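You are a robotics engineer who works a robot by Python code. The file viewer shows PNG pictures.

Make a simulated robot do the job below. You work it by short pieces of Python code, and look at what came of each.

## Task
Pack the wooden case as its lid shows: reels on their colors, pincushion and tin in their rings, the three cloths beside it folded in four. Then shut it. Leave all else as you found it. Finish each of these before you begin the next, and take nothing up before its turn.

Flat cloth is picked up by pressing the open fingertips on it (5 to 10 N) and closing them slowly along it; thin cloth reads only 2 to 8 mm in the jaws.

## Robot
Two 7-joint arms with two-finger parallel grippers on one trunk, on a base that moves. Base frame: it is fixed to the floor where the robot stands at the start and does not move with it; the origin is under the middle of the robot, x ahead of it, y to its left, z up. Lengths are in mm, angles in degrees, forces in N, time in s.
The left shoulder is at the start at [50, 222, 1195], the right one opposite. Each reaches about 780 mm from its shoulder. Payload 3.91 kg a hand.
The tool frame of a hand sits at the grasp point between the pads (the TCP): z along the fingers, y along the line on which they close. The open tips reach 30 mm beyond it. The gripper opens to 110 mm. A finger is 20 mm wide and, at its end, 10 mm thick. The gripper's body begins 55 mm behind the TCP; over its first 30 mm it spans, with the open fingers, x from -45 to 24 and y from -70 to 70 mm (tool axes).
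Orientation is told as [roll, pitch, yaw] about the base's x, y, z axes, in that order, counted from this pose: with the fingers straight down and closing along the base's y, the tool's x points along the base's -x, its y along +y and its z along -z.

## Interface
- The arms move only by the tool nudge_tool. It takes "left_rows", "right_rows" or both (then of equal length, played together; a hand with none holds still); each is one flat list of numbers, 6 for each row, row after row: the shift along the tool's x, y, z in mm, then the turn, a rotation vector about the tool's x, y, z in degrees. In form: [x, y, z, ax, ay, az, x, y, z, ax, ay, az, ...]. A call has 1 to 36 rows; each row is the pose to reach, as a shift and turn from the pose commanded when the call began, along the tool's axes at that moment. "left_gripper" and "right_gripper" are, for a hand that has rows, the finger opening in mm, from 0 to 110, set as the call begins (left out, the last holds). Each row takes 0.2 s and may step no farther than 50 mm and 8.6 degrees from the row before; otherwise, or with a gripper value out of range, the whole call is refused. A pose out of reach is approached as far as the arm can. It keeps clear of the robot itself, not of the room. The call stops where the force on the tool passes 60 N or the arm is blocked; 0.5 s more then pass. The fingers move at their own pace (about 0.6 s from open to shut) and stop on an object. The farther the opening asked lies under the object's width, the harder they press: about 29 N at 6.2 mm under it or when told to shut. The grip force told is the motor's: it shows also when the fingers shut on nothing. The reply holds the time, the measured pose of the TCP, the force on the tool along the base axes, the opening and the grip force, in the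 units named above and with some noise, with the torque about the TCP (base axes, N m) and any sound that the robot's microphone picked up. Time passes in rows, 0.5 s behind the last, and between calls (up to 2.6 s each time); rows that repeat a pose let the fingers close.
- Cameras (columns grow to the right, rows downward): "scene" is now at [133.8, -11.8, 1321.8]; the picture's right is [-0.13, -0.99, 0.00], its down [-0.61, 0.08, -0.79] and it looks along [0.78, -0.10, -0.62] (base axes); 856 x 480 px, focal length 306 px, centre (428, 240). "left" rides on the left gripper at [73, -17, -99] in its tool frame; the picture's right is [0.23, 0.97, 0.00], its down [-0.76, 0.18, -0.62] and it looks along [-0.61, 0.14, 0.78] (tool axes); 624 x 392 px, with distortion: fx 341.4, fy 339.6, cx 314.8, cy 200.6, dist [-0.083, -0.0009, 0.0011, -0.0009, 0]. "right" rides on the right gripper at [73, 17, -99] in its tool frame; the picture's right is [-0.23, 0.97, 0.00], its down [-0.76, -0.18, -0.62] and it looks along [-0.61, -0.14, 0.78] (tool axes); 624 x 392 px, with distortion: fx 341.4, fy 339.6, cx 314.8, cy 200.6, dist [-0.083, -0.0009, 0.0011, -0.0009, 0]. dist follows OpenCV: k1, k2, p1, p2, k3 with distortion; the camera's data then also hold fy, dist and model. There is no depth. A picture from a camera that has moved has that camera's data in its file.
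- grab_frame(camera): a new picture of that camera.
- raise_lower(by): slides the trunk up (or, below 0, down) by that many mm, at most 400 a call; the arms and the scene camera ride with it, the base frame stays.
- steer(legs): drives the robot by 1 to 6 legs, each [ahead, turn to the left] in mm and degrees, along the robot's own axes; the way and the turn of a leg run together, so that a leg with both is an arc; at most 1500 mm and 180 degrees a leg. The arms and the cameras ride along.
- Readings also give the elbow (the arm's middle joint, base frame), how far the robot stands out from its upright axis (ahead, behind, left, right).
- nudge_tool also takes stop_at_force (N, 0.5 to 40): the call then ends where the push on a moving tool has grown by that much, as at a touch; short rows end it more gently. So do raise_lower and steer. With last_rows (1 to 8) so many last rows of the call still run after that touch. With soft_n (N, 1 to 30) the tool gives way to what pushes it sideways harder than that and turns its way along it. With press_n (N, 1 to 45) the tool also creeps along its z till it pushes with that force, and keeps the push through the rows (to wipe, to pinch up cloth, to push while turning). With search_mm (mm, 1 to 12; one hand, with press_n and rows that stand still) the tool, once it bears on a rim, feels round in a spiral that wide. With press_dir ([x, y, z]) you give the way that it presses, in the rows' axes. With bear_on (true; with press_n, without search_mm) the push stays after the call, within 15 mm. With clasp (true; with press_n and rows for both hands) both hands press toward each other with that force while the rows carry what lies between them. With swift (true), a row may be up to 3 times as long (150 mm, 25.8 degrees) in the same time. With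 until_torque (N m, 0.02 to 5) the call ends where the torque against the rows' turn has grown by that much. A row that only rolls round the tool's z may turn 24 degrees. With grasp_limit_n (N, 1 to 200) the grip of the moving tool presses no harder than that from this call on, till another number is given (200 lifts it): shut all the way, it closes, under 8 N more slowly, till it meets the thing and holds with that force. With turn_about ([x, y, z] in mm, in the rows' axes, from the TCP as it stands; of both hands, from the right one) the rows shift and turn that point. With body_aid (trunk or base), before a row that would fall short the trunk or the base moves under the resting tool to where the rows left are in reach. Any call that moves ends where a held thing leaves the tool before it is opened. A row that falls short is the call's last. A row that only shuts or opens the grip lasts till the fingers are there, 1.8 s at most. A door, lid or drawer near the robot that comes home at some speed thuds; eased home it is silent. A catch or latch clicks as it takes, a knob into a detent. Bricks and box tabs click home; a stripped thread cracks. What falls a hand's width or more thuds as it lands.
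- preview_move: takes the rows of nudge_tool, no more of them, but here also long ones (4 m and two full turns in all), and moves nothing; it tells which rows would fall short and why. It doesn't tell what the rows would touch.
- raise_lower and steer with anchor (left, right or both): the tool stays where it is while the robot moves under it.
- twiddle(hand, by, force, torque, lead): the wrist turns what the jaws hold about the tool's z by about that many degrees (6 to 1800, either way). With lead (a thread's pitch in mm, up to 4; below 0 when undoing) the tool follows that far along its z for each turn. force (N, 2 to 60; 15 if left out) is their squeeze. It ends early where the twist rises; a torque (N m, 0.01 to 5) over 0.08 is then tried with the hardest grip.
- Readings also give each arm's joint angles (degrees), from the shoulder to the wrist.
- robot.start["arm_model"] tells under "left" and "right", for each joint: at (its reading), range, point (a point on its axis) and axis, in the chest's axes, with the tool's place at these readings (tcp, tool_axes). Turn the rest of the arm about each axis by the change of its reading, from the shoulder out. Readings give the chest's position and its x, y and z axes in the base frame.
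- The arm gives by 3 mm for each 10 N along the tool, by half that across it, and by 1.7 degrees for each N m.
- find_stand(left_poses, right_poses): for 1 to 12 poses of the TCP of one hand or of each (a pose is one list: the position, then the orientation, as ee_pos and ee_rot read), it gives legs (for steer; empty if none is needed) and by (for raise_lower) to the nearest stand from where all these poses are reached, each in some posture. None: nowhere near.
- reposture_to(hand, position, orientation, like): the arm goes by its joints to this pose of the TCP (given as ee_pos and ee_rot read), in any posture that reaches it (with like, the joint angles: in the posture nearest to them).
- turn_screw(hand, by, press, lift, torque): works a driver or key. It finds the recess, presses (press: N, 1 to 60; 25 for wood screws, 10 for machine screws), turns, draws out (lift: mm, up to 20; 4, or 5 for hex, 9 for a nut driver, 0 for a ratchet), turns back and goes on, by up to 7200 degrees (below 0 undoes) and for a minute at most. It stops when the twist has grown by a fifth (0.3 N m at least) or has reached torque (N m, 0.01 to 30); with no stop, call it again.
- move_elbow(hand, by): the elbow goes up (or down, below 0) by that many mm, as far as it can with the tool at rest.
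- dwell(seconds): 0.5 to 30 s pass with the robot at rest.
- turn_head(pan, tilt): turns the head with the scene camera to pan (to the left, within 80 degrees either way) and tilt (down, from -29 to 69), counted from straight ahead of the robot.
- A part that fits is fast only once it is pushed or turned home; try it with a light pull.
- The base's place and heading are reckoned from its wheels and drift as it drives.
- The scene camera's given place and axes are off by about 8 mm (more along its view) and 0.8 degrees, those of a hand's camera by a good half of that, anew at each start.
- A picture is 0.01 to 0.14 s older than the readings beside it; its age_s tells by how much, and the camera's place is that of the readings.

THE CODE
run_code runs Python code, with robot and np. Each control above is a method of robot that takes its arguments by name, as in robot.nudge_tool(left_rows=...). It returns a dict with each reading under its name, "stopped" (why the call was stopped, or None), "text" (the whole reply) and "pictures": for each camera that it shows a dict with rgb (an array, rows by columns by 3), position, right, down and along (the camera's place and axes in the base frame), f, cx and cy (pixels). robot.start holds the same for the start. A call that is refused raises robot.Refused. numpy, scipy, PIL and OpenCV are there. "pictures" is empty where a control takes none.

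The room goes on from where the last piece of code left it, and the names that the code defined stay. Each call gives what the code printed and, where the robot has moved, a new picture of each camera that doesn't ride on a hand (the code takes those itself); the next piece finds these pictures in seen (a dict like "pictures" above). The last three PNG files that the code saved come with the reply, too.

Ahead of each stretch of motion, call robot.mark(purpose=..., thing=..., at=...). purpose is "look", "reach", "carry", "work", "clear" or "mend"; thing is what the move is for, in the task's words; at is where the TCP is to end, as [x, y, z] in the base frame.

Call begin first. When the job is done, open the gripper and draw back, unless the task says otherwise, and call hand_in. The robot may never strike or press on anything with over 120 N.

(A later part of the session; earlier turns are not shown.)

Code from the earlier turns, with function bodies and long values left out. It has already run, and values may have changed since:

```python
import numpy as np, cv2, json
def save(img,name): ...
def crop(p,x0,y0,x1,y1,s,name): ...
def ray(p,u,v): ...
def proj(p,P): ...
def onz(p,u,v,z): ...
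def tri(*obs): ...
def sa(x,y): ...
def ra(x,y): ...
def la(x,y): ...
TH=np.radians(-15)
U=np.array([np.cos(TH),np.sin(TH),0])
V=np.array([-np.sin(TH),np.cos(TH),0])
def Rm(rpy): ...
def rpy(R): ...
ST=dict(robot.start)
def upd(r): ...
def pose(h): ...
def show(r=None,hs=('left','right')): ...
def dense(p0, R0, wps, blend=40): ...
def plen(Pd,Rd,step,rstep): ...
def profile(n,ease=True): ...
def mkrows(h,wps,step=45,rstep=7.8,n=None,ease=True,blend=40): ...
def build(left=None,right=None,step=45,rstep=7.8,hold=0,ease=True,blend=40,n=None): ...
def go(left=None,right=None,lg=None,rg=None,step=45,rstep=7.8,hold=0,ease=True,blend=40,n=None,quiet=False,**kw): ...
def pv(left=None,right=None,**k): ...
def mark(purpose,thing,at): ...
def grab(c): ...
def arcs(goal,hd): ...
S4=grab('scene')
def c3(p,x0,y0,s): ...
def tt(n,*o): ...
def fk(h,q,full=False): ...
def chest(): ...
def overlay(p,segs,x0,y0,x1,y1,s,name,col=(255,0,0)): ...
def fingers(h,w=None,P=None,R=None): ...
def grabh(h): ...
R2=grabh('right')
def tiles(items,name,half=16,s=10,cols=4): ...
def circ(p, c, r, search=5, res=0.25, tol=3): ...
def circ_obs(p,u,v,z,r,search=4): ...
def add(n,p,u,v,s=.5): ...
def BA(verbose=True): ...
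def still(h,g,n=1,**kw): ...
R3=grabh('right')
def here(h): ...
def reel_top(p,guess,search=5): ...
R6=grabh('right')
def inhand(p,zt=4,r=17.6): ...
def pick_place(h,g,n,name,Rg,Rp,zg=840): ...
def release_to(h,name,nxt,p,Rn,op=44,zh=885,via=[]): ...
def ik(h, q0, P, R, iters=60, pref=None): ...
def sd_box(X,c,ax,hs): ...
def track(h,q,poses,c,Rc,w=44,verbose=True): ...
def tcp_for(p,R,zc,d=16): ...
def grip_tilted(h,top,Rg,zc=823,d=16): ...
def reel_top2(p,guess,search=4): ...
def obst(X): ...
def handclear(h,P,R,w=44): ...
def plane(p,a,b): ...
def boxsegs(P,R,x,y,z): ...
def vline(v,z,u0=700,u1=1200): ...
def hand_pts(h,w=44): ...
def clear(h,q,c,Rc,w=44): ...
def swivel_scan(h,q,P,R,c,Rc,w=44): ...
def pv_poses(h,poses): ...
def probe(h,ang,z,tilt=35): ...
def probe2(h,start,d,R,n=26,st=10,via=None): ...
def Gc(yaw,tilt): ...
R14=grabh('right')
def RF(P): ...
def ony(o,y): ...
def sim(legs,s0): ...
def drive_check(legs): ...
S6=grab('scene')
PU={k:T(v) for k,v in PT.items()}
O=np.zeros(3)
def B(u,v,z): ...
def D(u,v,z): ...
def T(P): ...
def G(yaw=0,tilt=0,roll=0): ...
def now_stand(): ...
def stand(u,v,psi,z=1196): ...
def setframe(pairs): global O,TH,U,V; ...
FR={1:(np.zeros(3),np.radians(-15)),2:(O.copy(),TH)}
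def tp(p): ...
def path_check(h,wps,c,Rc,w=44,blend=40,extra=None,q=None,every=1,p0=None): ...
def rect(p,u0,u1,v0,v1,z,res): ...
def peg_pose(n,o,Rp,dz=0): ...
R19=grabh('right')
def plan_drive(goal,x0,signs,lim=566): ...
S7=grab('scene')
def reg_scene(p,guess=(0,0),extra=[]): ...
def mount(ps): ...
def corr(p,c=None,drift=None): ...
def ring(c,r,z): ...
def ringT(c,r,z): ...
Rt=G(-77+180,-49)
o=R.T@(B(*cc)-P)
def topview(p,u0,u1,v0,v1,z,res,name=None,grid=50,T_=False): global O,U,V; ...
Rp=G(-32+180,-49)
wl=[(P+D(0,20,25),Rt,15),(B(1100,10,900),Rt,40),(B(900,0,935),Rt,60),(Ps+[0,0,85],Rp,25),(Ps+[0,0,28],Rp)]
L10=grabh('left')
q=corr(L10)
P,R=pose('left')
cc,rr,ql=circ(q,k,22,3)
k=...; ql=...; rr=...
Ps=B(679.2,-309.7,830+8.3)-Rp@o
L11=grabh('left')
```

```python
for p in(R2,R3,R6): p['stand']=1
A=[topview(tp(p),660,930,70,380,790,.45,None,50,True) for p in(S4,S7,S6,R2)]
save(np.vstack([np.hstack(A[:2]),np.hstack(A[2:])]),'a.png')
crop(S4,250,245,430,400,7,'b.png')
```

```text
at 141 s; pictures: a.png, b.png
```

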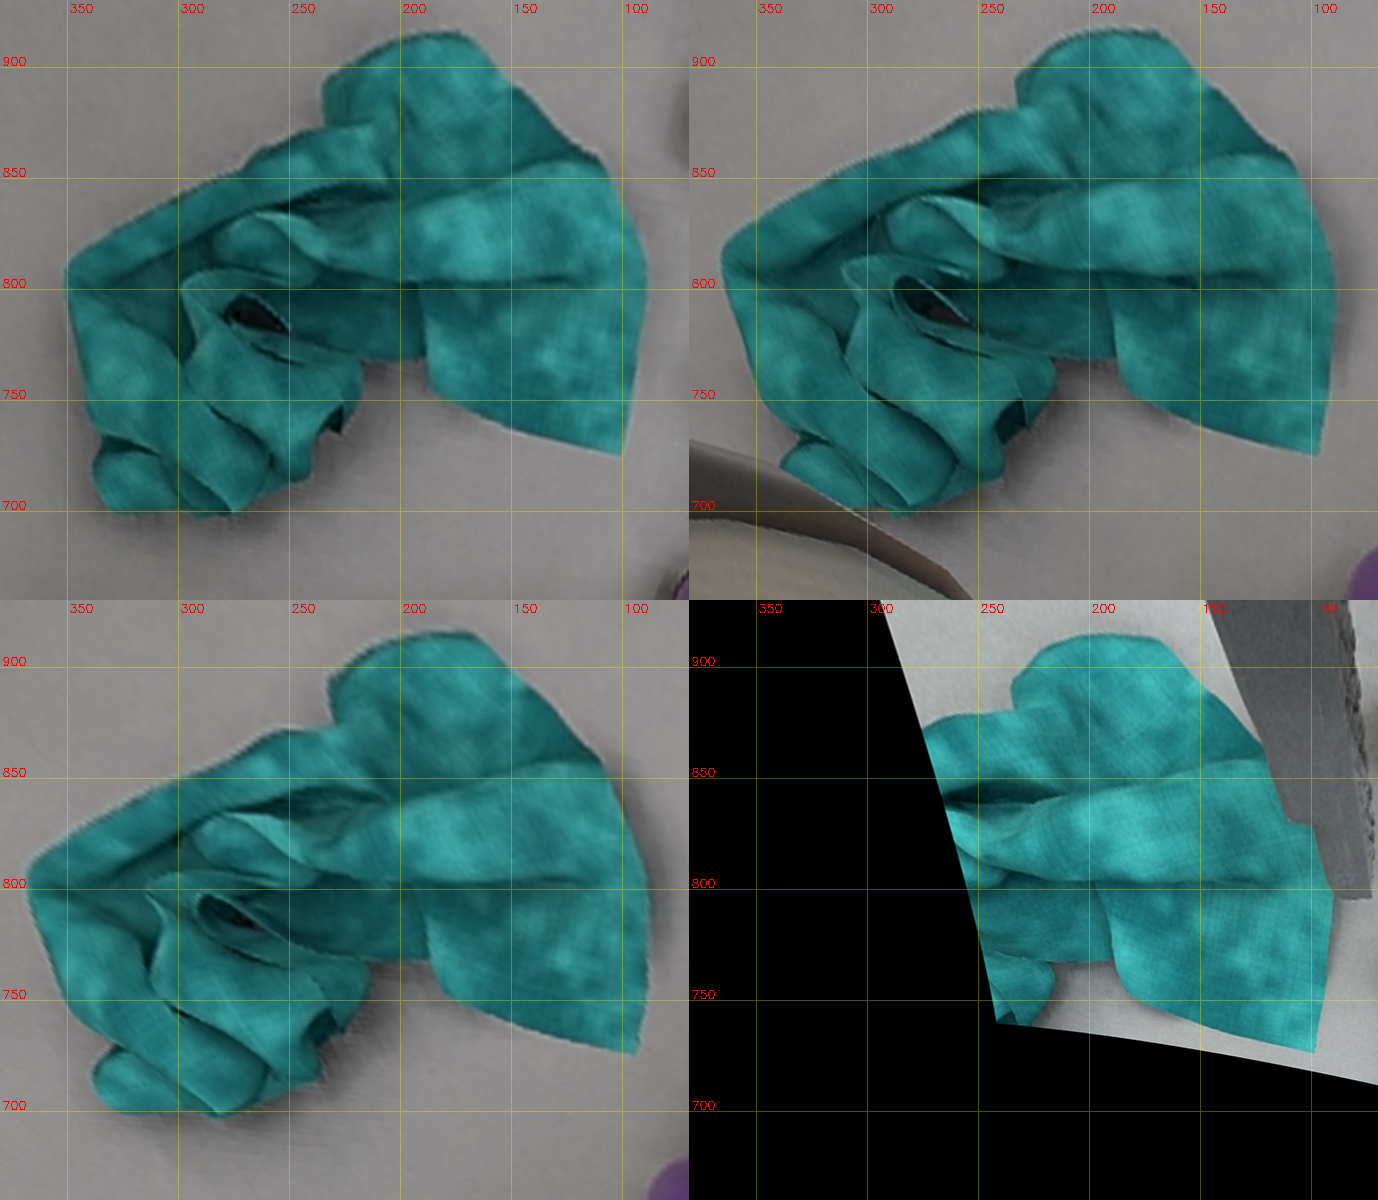

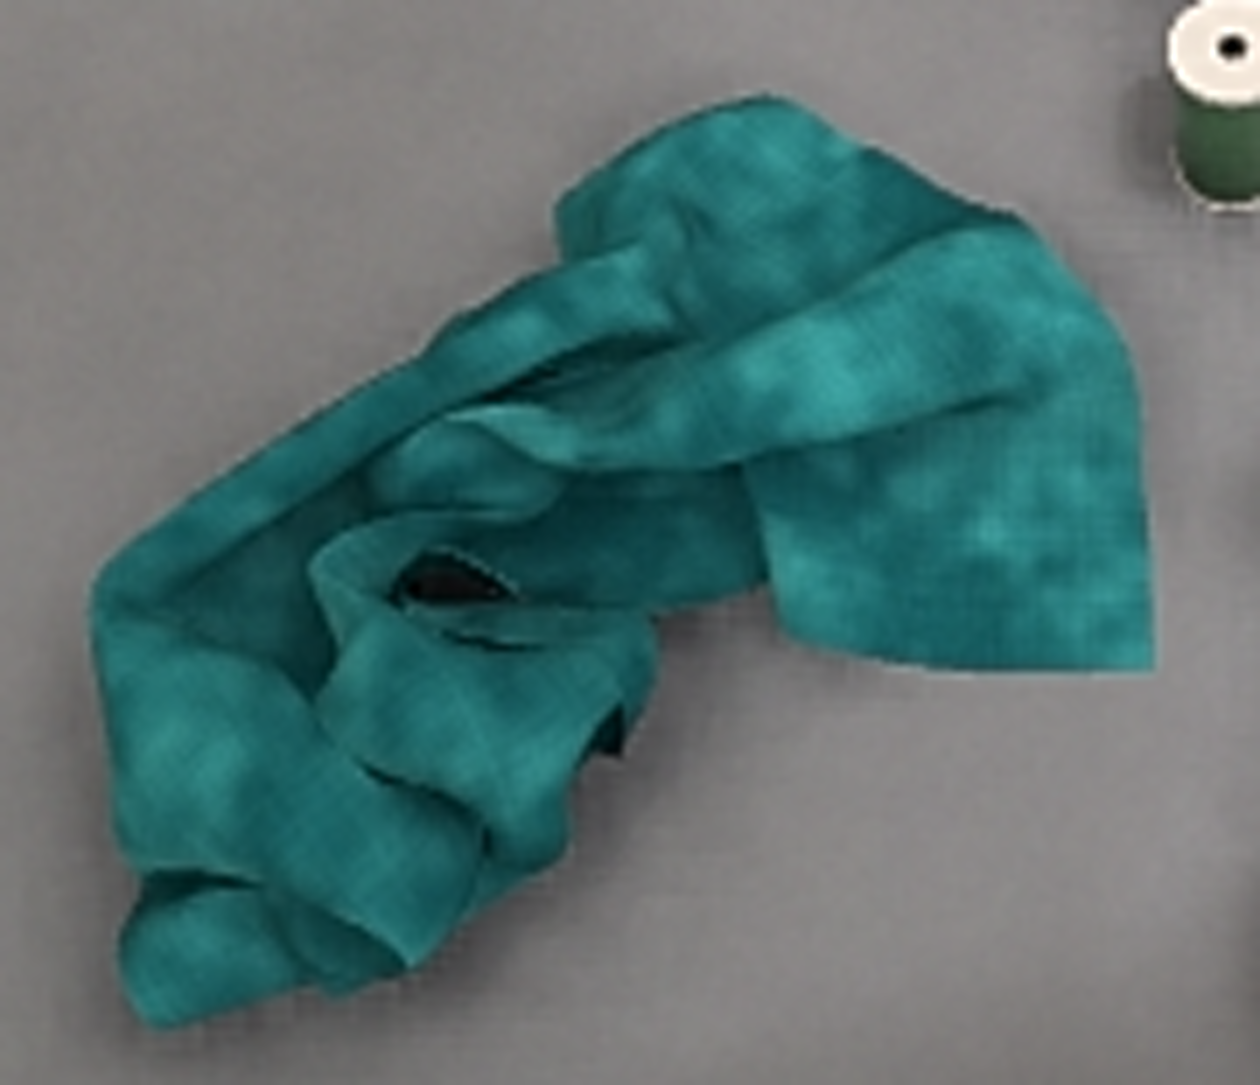

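```python
def H(az,tin=0,roll=0):
    # hand with its camera toward table azimuth az; fingers lean by tin toward the camera's side
    return G(az+180,-tin,roll)
P,R=pose('left'); c,Rc=chest()
tg=c+Rc@[390,300,0]; tg[2]=980
wl=[(P-R[:,2]*25+[0,0,45],R,20),(B(800,-100,960),H(-60,35),80),(tg,H(-80,20))]; print(T(tg)); pv(left=wl)
mark('clear','tin',tg); still('left',52)
r=go(left=wl)
legs=plan_drive(np.array([425,25,-8]),[[20,24]],[1]); print(legs)
mark('reach','teal cloth',B(735,105,809))
r=upd(robot.steer(legs=[[20.,25.]])); show(r); print(now_stand())
r=upd(robot.raise_lower(by=125)); r=upd(robot.turn_head(pan=22,tilt=54))
STAND=4
def gs():
    p=grab('scene');p['cam']='scene';p['stand']=STAND; return p
def gh(h):
    p=grabh(h);p['stand']=STAND; return p
S8=gs(); L12=gh('left'); crop(L12,0,0,624,392,2,'a.png'); show(r)
```

```text
[890.1  82.3 980. ]
every row is in reach
left uvz [889.6  82.6 981.2] rot [0.4, 19.9, 86.5] F [0.4, -0.2, -0.6] w 52.5 g 0.0 elb [ 767.8  409.5 1117. ] q [102.1, 81.3, -91.6, 120.0, -79.8, 78.4, -8.8]
  > left joints allow a turn about the tool's z of: [160.0, -180.0]
  > stops so far: 2
t 145.0 chest [ 400.5   33.8 1104.2]
[[23.2 24.1]]
left uvz [843.8 273.8 980.9] rot [0.2, 19.9, 111.0] F [1.3, 1.9, -1.9] w 52.5 g 0.1 elb [ 598.2  521.1 1116.9] q [102.0, 81.3, -91.6, 120.2, -80.1, 78.3, -8.5]
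right uvz [ 696.6 -344.3  975.6] rot [-0.1, -0.3, -139.8] F [0.0, -0.8, 0.4] w 69.4 g 0.2 elb [ 458.6 -496.8 1112. ] q [95.1, 82.6, -82.1, 126.0, -81.7, 100.4, -17.3]
  > stops so far: 2
t 146.8 chest [ 418.9   27.3 1104.2]
(np.float64(418.1411730420825), np.float64(29.08621447629076), np.float64(-7.662997823386169))
left uvz [ 843.6  274.1 1093.8] rot [0.2, 19.9, 111.0] F [1.0, 1.4, -2.1] w 52.5 g 0.1 elb [ 598.   522.1 1230. ] q [101.9, 81.3, -91.4, 120.2, -80.0, 78.5, -8.5]
right uvz [ 697.  -344.1 1088.2] rot [-0.1, -0.3, -139.8] F [-0.7, -0.7, 0.2] w 69.4 g 0.1 elb [ 458.6 -496.8 1225. ] q [95.9, 82.6, -82.8, 126.0, -81.6, 100.4, -17.3]
  > stops so far: 3
t 150.9 chest [ 419.    27.3 1216.6]
at 151 s; pictures: scene, a.png
```

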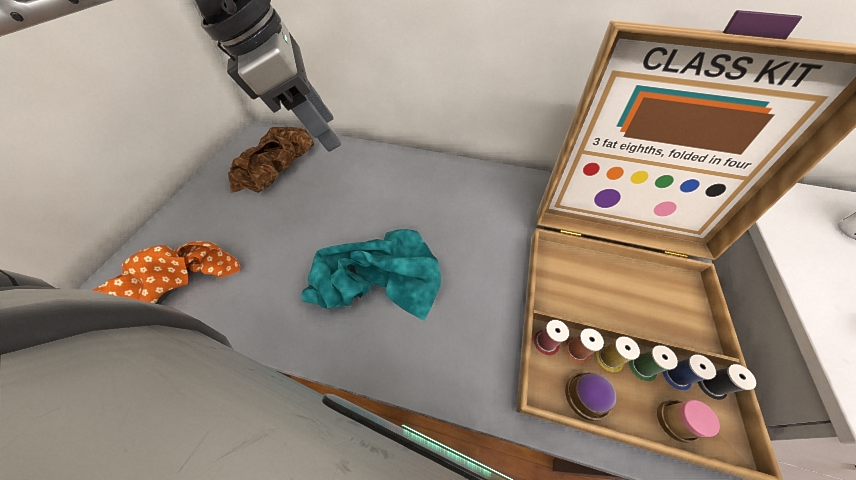

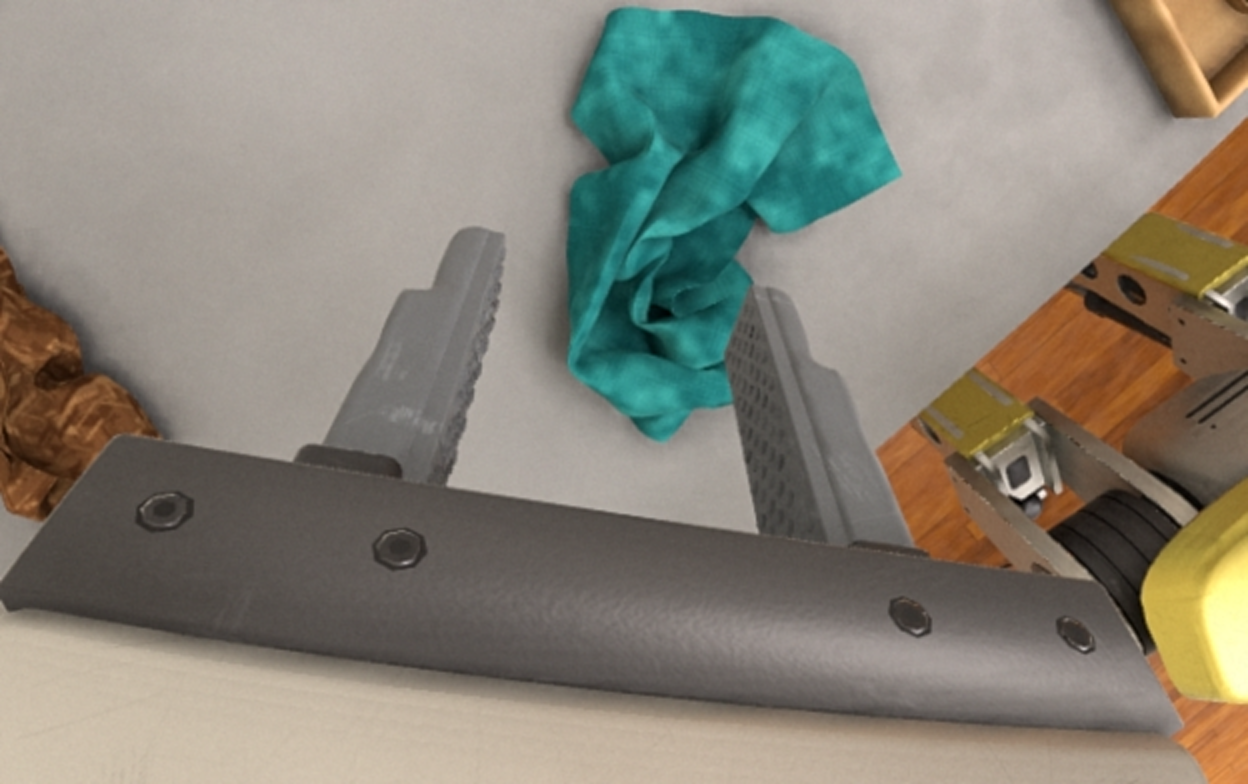

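```python
print(r['text'][-420:])
SKIP=[]
pairs=reg_scene(S8); print()
q=corr(S8); h=T(onz(q,570,233,820)); print(h-PU['hL']); h2=T(onz(q,676,253,820)); print(h2-PU['hR'])
print(circ(q,[679.3,-310.5,838],22,4))
crop(L12,430,20,624,392,3.5,'a.png')
```

```text
69.4
right_grasp_force: 0.1
right_joint angles: [95.9, 82.6, -82.8, 126.0, -81.6, 100.4, -17.3]
right_elbow: [336.0, -603.0, 1225.0]
trunk travel left (down, up): [-459.0, 23.0]
robot x, y, heading: [422.5, -82.7, -21.5]
stands out: [450.0, 290.0, 580.0, 580.0]
chest position: [422.9, -84.6, 1216.6]
chest axes: [[0.932, -0.3626, 0.0], [0.3626, 0.932, 0.0], [0.0, 0.0, 1.0]]
head pan, tilt: [22.0, 53.9]
stops so far: 3
red [ 0.  -0.2  0. ] 17.6 1.0 | org [-1.  -0.2  0. ] 17.5 0.99 | yel [-0.8 -0.5  0. ] 17.5 0.98 | grn [-1.7 -1.4  0. ] 17.6 0.89 | blu [-2.2 -1.4  0. ] 17.4 0.9 | blk [-3.3 -1.8  0. ] 17.3 0.87 | 
[-2.2 -2.4  0.5]
[-0.7 -5.2 -0.3]
(array([ 677.4, -312.8,  838. ]), np.float64(21.693644268793815), 0.9666666666666667)
at 151 s; pictures: a.png
```

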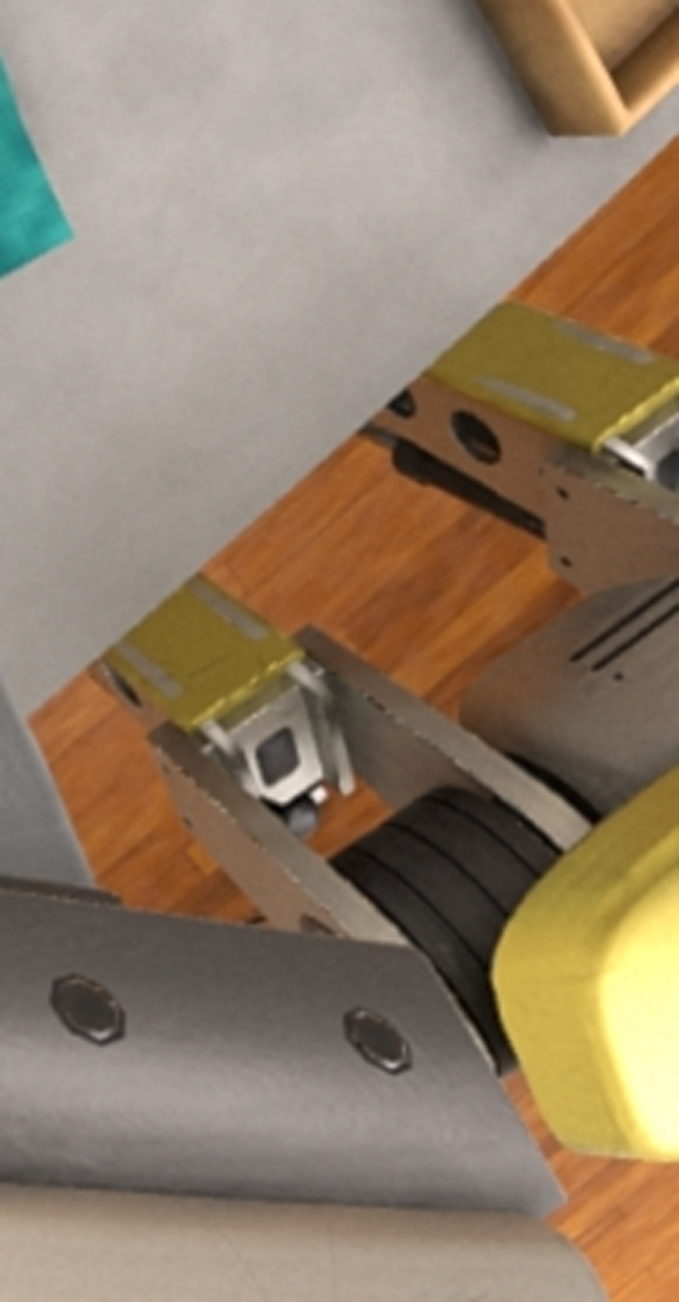

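```python
def upd(r):
    for k,v in r.items():
        if k not in('pictures','text'): ST[k]=v
    if r.get('stopped'): print('[stopped]',r['stopped'][:160])
    return r
def show(r=None,hs=('left','right')):
    for h in hs:
        print(h,'uvz',T(ST[h+'_ee_pos']),'F',T(O+np.array(ST[h+'_ft_force'])),'w',ST[h+'_width'],'g',ST[h+'_grasp_force'],'elb',T(ST[h+'_elbow']).round(),'q',np.round(ST[h+'_joint angles']).astype(int).tolist())
    if r is not None:
        for l in r['text'].split('\n'):
            if not l.startswith(('left_','right_','trunk','robot x','stands','chest','head','time','stop','left joints','right joints')): print('  >',l)
    print('t',ST['time'],'chest z',ST['chest position'][2])
O=B(-.8,-.8,0); FR[4]=(O.copy(),TH)
ZTAB=779.0
A,e=tri(c3(corr(L12),0,0,2)(901.5,175),(corr(S8),425,320)); A=T(A); print(A,e)
def dirv(az): return np.array([np.cos(np.radians(az)),np.sin(np.radians(az)),0])
azA=-7; pa=A+dirv(azA)*15+dirv(azA+90)*25; print(pa)
wr=[(B(pa[0]-20,pa[1]-120,930),H(15),80),(B(pa[0],pa[1],850),H(azA))]; pv(right=wr)
mark('reach','teal cloth',B(pa[0],pa[1],809))
r=go(right=wr,rg=36)
R25=gh('right'); overlay(corr(R25),fingers('right',36,B(pa[0],pa[1],809),H(azA)),0,0,624,392,2,'a.png')
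```

```text
[732.  101.1 778.7] [2.6, 2.6]
[749.9 124.  778.7]
every row is in reach
right uvz [749.8 124.1 850.3] F [-0.2 -1.6  0.6] w 35.8 g 0.1 elb [ 708. -158. 1089.] q [65, -11, -99, 78, -114, 82, 92]
t 153.9 chest z 1214.7
at 154 s; pictures: scene, a.png
```

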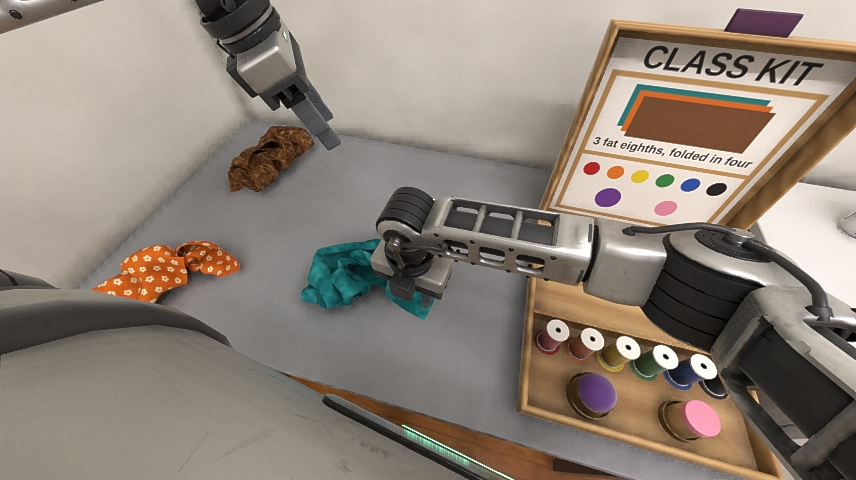

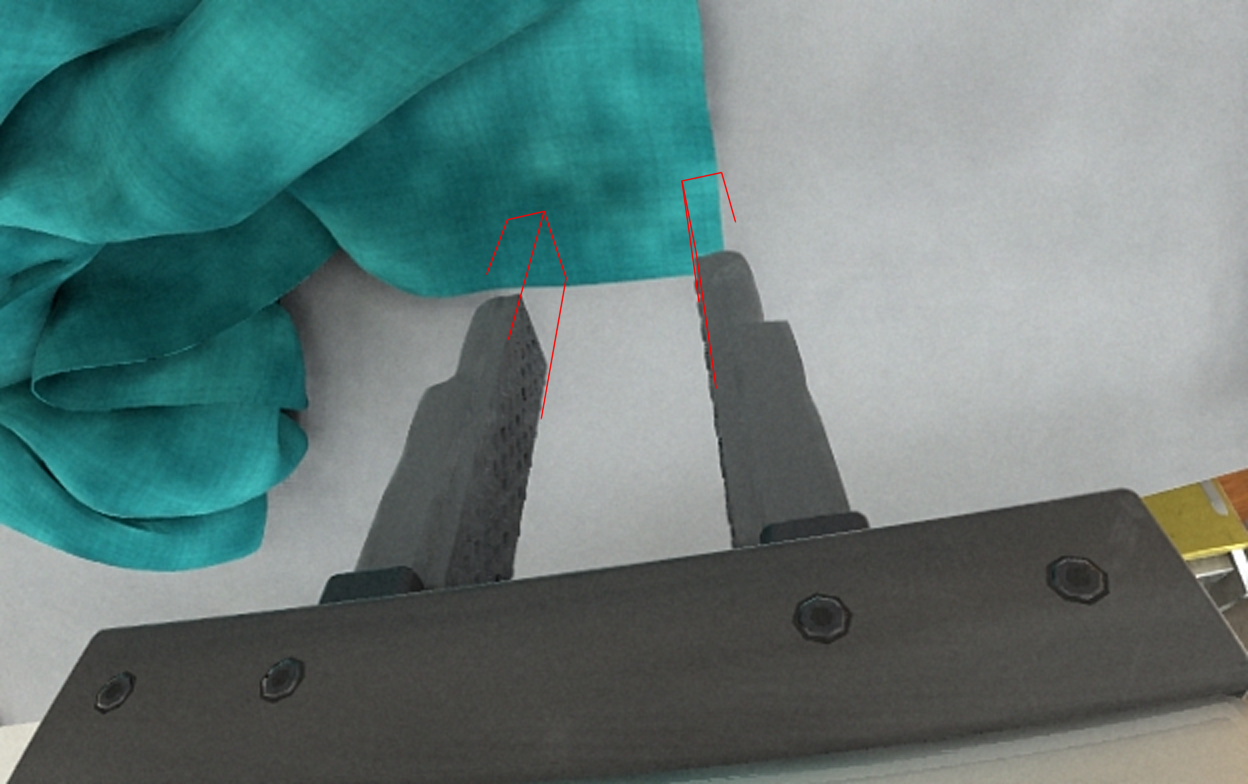

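```python
def hold_rows(hs,n): return {h+'_rows':[0.]*6*n for h in hs}
def pinch(hs,press=7,n=4,verbose=True):
    r=upd(robot.nudge_tool(**hold_rows(hs,n),press_n=press))
    if verbose: show(r,hs)
    r=upd(robot.nudge_tool(**hold_rows(hs,5),**{h+'_gripper':0. for h in hs},press_n=press,grasp_limit_n=7))
    if verbose: show(r,hs)
    return r
pa=pa+dirv(azA)*3
r=go(right=[(B(pa[0],pa[1],811),H(azA))],step=20)
r=pinch(['right'])
R26=gh('right'); crop(R26,150,40,470,280,3.5,'a.png')
```

```text
right uvz [753.1 123.8 811.4] F [ 1.5 -1.4 -0.6] w 35.8 g 0.0 elb [ 699. -151. 1073.] q [61, -12, -102, 72, -116, 77, 89]
t 155.0 chest z 1214.7
right uvz [753.2 123.8 811.1] F [ 1.1 -1.6  6.1] w 35.5 g 0.0 elb [ 699. -151. 1073.] q [61, -12, -102, 72, -116, 77, 89]
t 156.0 chest z 1214.7
right uvz [753.1 124.2 811.1] F [2.6 0.3 6.6] w 1.9 g 6.7 elb [ 699. -151. 1073.] q [61, -12, -102, 72, -116, 77, 89]
t 159.6 chest z 1214.7
at 160 s; pictures: scene, a.png
```

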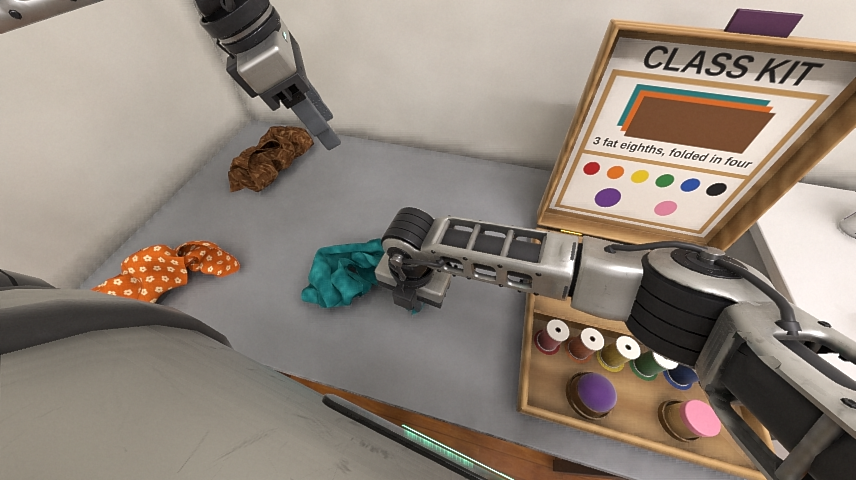

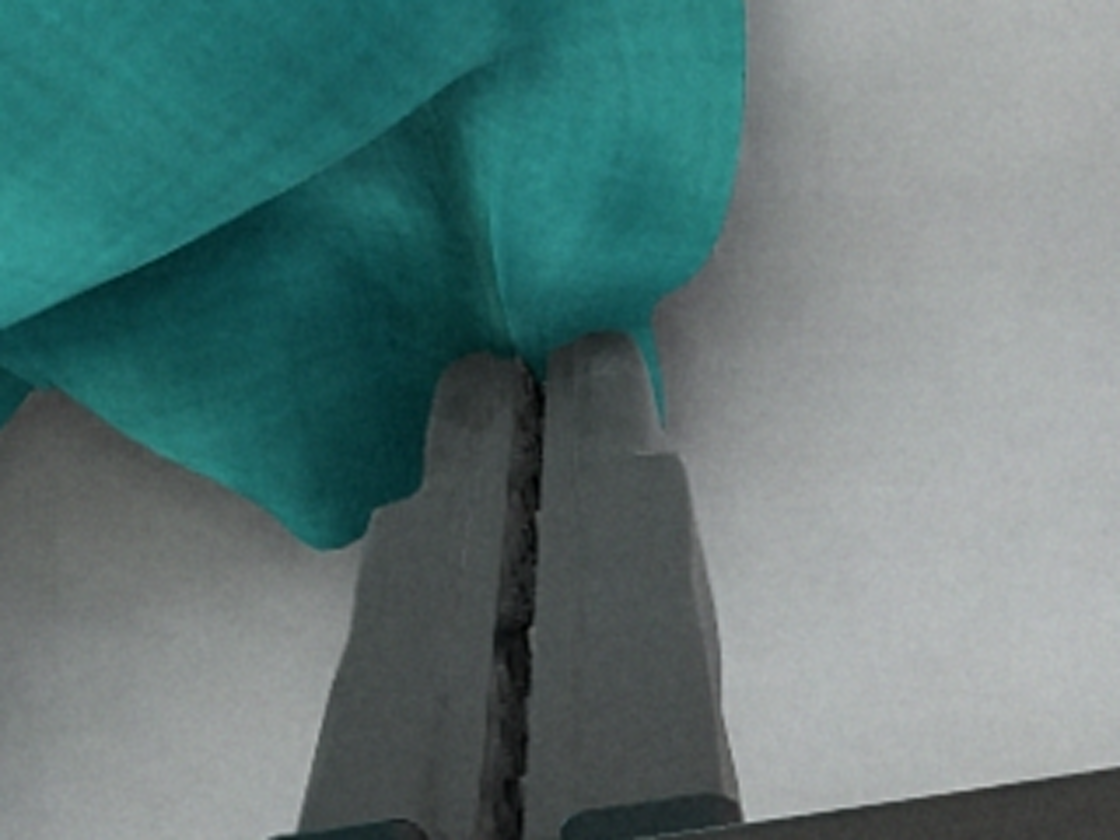

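```python
mark('work','teal cloth',B(760,10,1110))
r=go(right=[(B(752,115,870),H(0)),(B(760,10,1110),H(50,20))],rg=0,grasp_limit_n=30,step=40)
S9=gs(); R27=gh('right'); L13=gh('left'); crop(R27,0,0,624,392,2,'a.png'); crop(L13,0,0,624,392,2,'b.png'); crop(S9,280,120,620,380,3.5,'c.png')
```

```text
right uvz [ 760.5   11.3 1107.8] F [ 2.5 -0.8 -2. ] w 1.9 g 6.9 elb [ 713. -319. 1225.] q [91, 20, -76, 119, -95, 87, 42]
t 162.2 chest z 1214.7
at 162 s; pictures: scene, a.png, b.png, c.png
```

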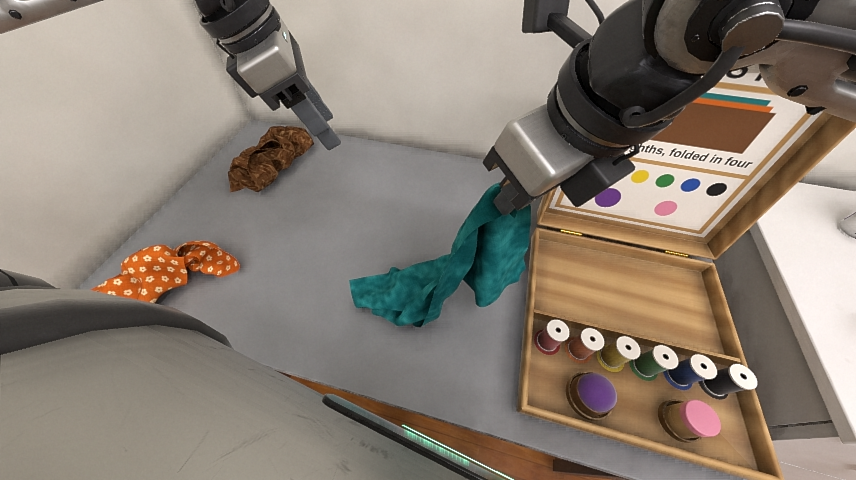

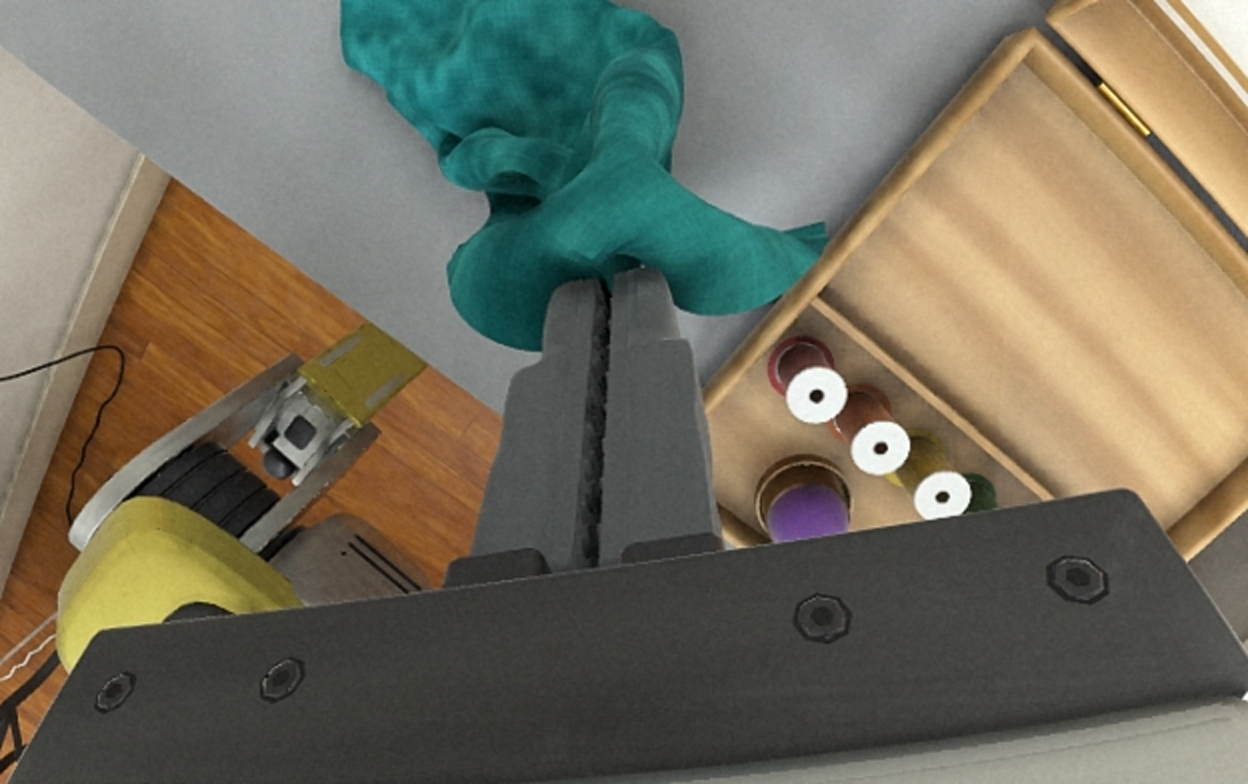

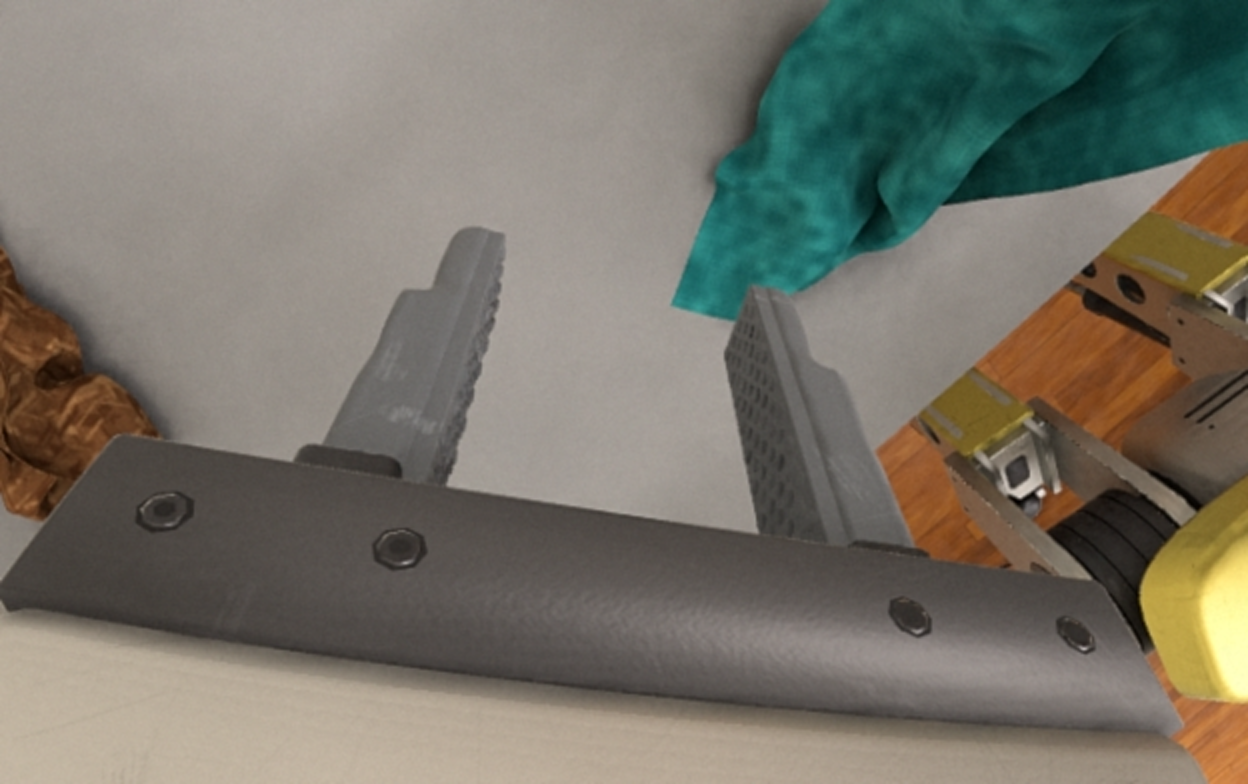

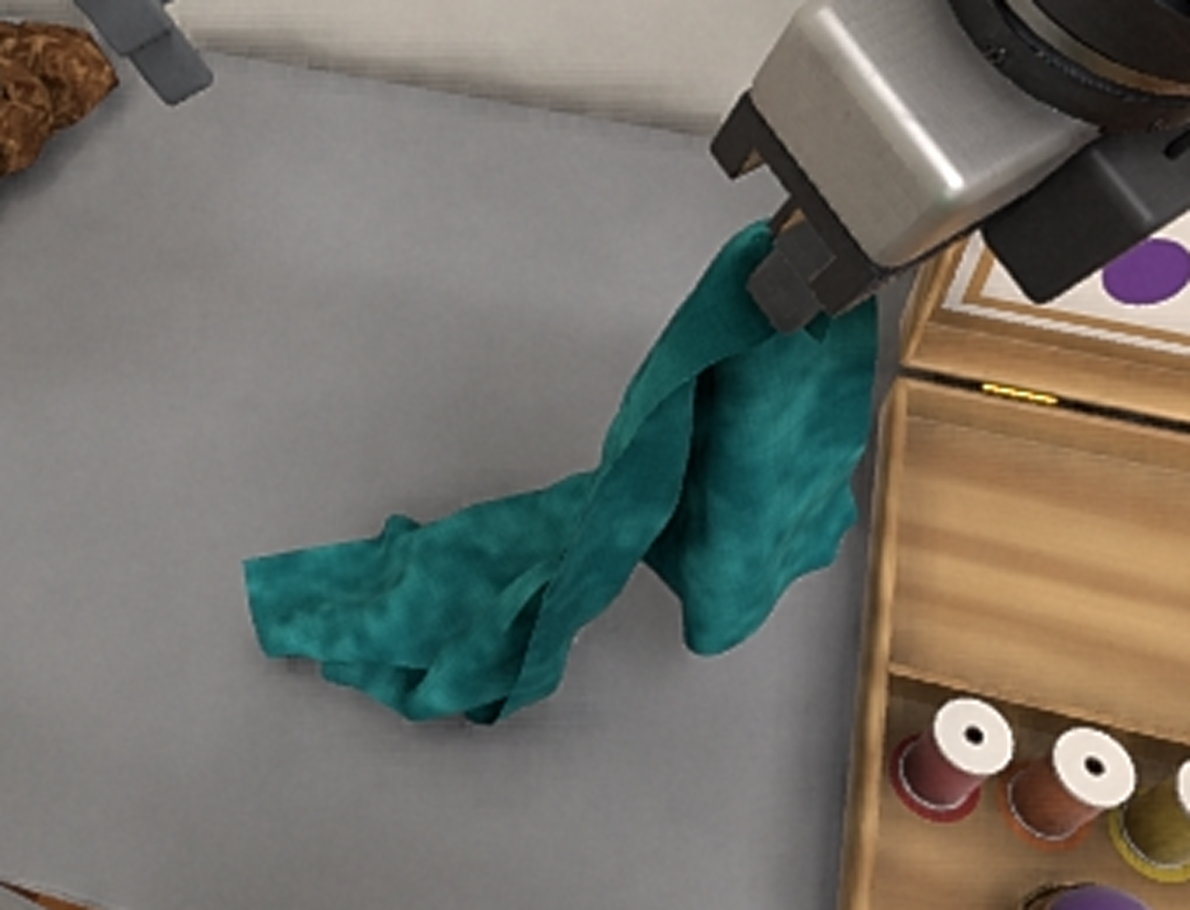

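```python
def epi(pa_,uv,pb,zs):
    return [[onz(pa_,*uv,z)] for z in zs]
cS=corr(S9); cR=corr(R27)
uv=c3(cR,0,0,2)(825,223)[1:]
zs=np.arange(800,1050,25)
overlay(cS,[[onz(cR,*uv,z) for z in zs]]+epi(cR,uv,cS,zs),440,170,560,330,7,'a.png')
for z in zs: print(z,T(onz(cR,*uv,z)),(proj(cS,onz(cR,*uv,z))[0]-[440,170])*7)
crop(R27,300,70,440,180,8,'b.png')
```

```text
800 [824.2 -59.3 800. ] [557.9 852.1]
825 [822.8 -54.2 825. ] [561.4 808.9]
850 [821.3 -49.1 850. ] [565.1 762.3]
875 [819.9 -44.  875. ] [569.2 711.9]
900 [818.5 -38.9 900. ] [573.6 657.4]
925 [817.1 -33.8 925. ] [578.3 598.2]
950 [815.7 -28.8 950. ] [583.5 533.7]
975 [814.2 -23.7 975. ] [589.2 463. ]
1000 [ 812.8  -18.6 1000. ] [595.4 385.3]
1025 [ 811.4  -13.5 1025. ] [602.3 299.4]
at 162 s; pictures: a.png, b.png
```

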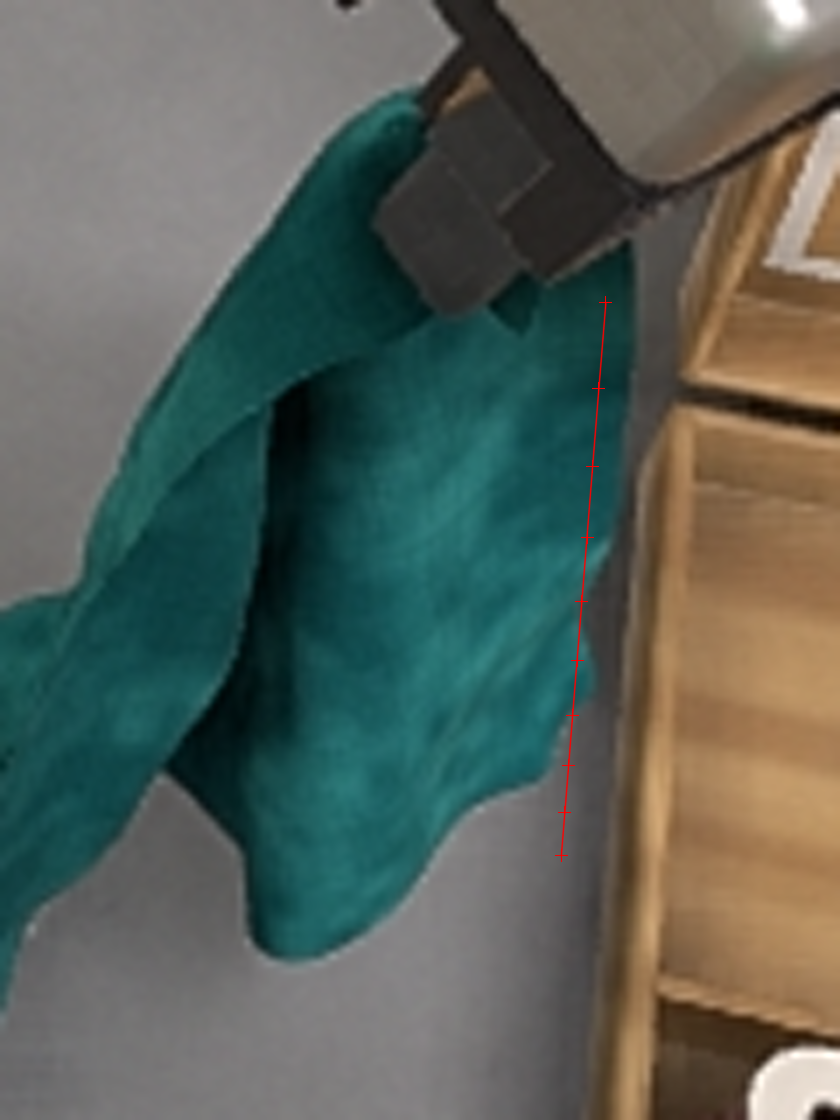

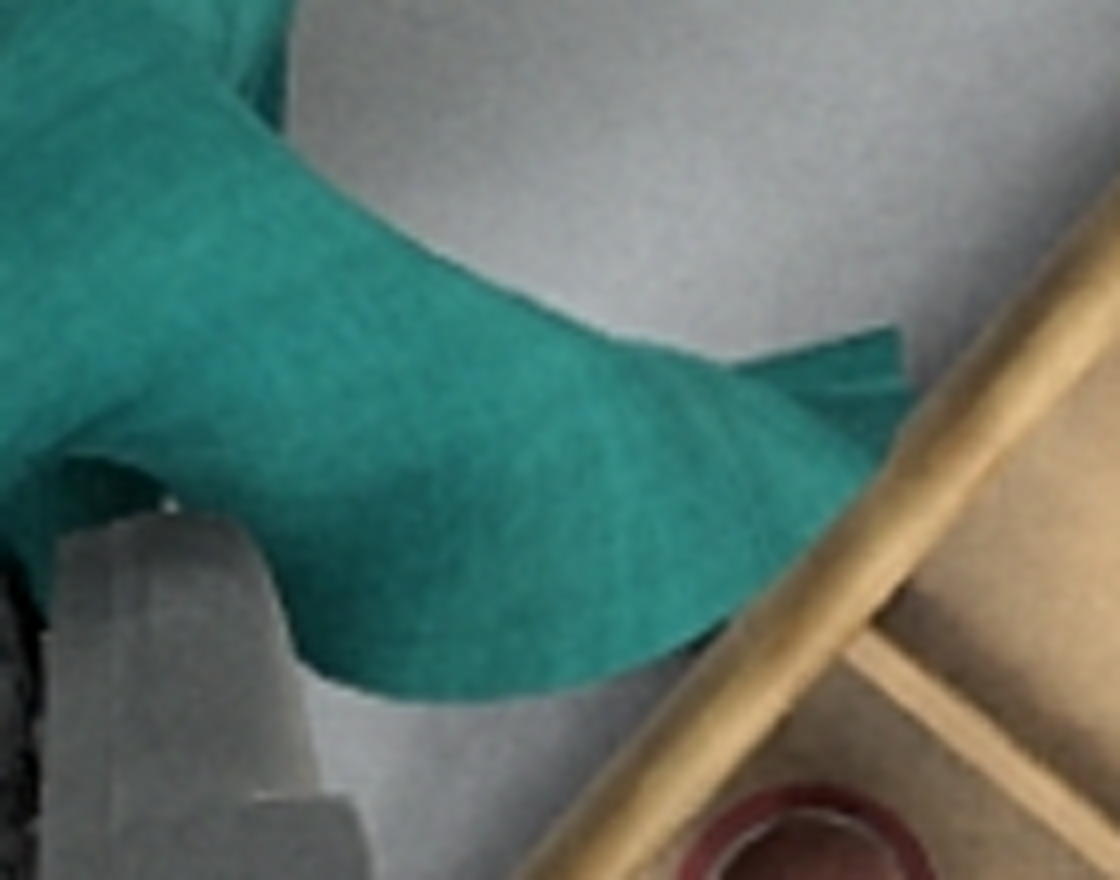

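```python
wr=[(B(810,85,1062),H(50,20),40),(B(760,95,990),H(45,22),50),(B(685,85,905),H(35,25))]
pv(right=wr); mark('work','teal cloth',wr[-1][0])
r=go(right=wr,step=35)
S10=gs(); R28=gh('right'); L14=gh('left'); crop(R28,0,0,624,392,2,'a.png'); crop(L14,0,0,624,392,2,'b.png')
```

```text
every row is in reach
right uvz [685.   85.3 904.8] F [ 1.7 -0.6  0.1] w 1.9 g 6.8 elb [ 713. -233. 1102.] q [68, 3, -106, 120, -142, 82, 80]
t 166.1 chest z 1218.1
at 166 s; pictures: scene, a.png, b.png
```

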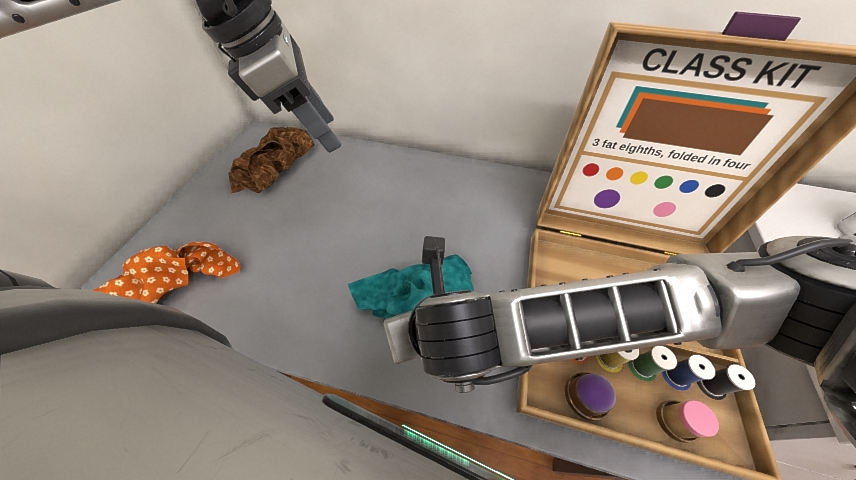

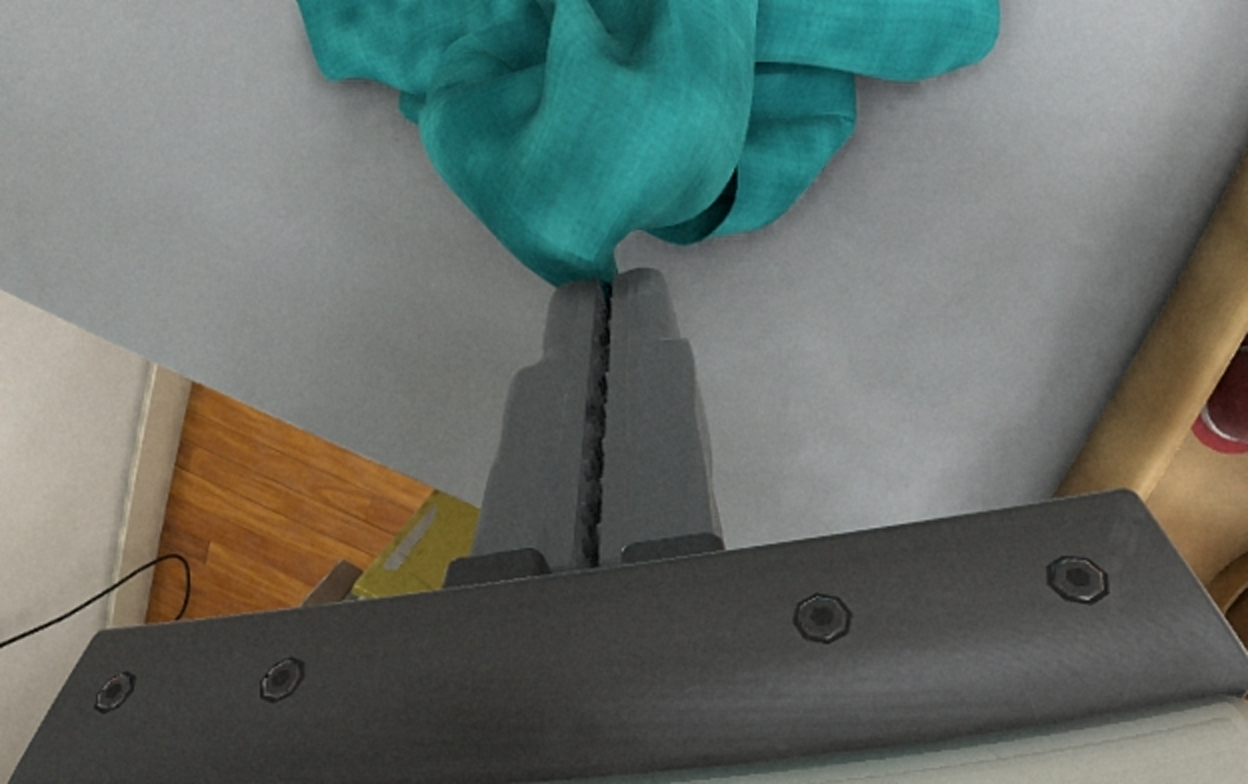

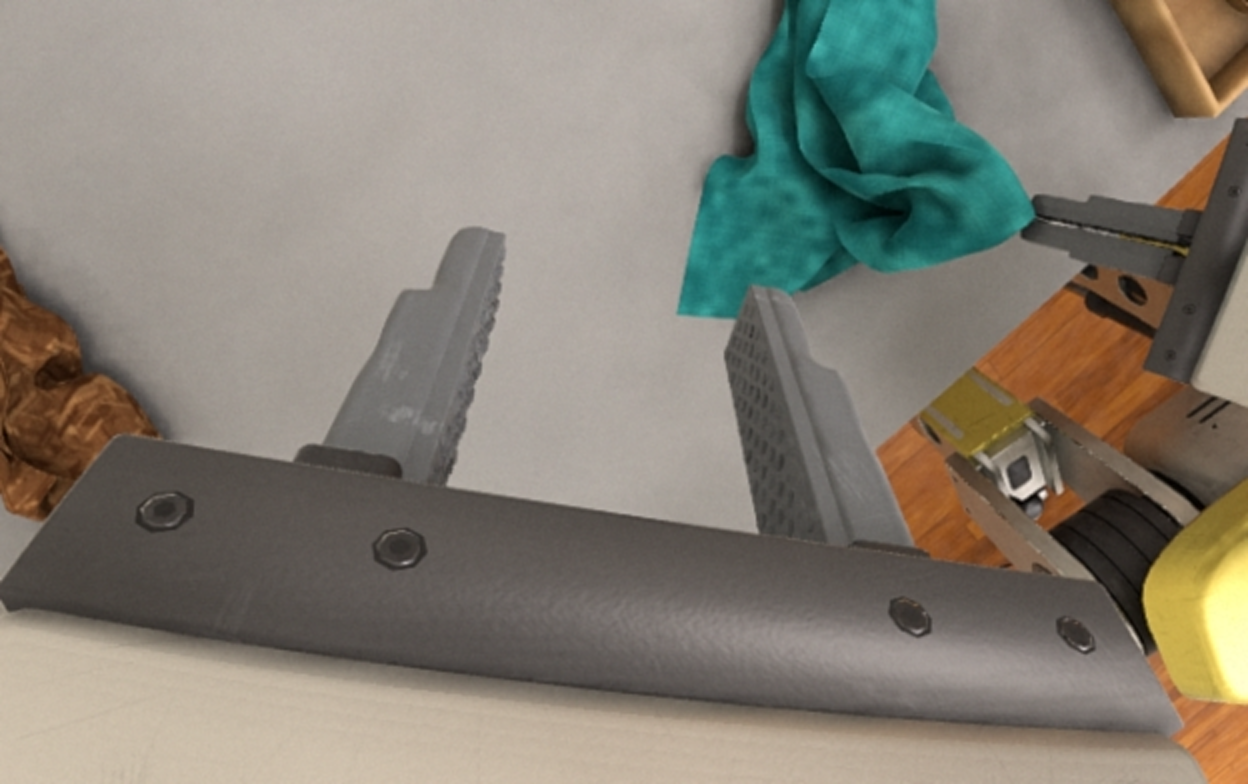

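```python
crop(S10,335,230,495,340,8,'a.png')
topview(corr(S10),660,930,-30,320,785,.3,'b.png')
```

```text
at 166 s; pictures: a.png, b.png
```

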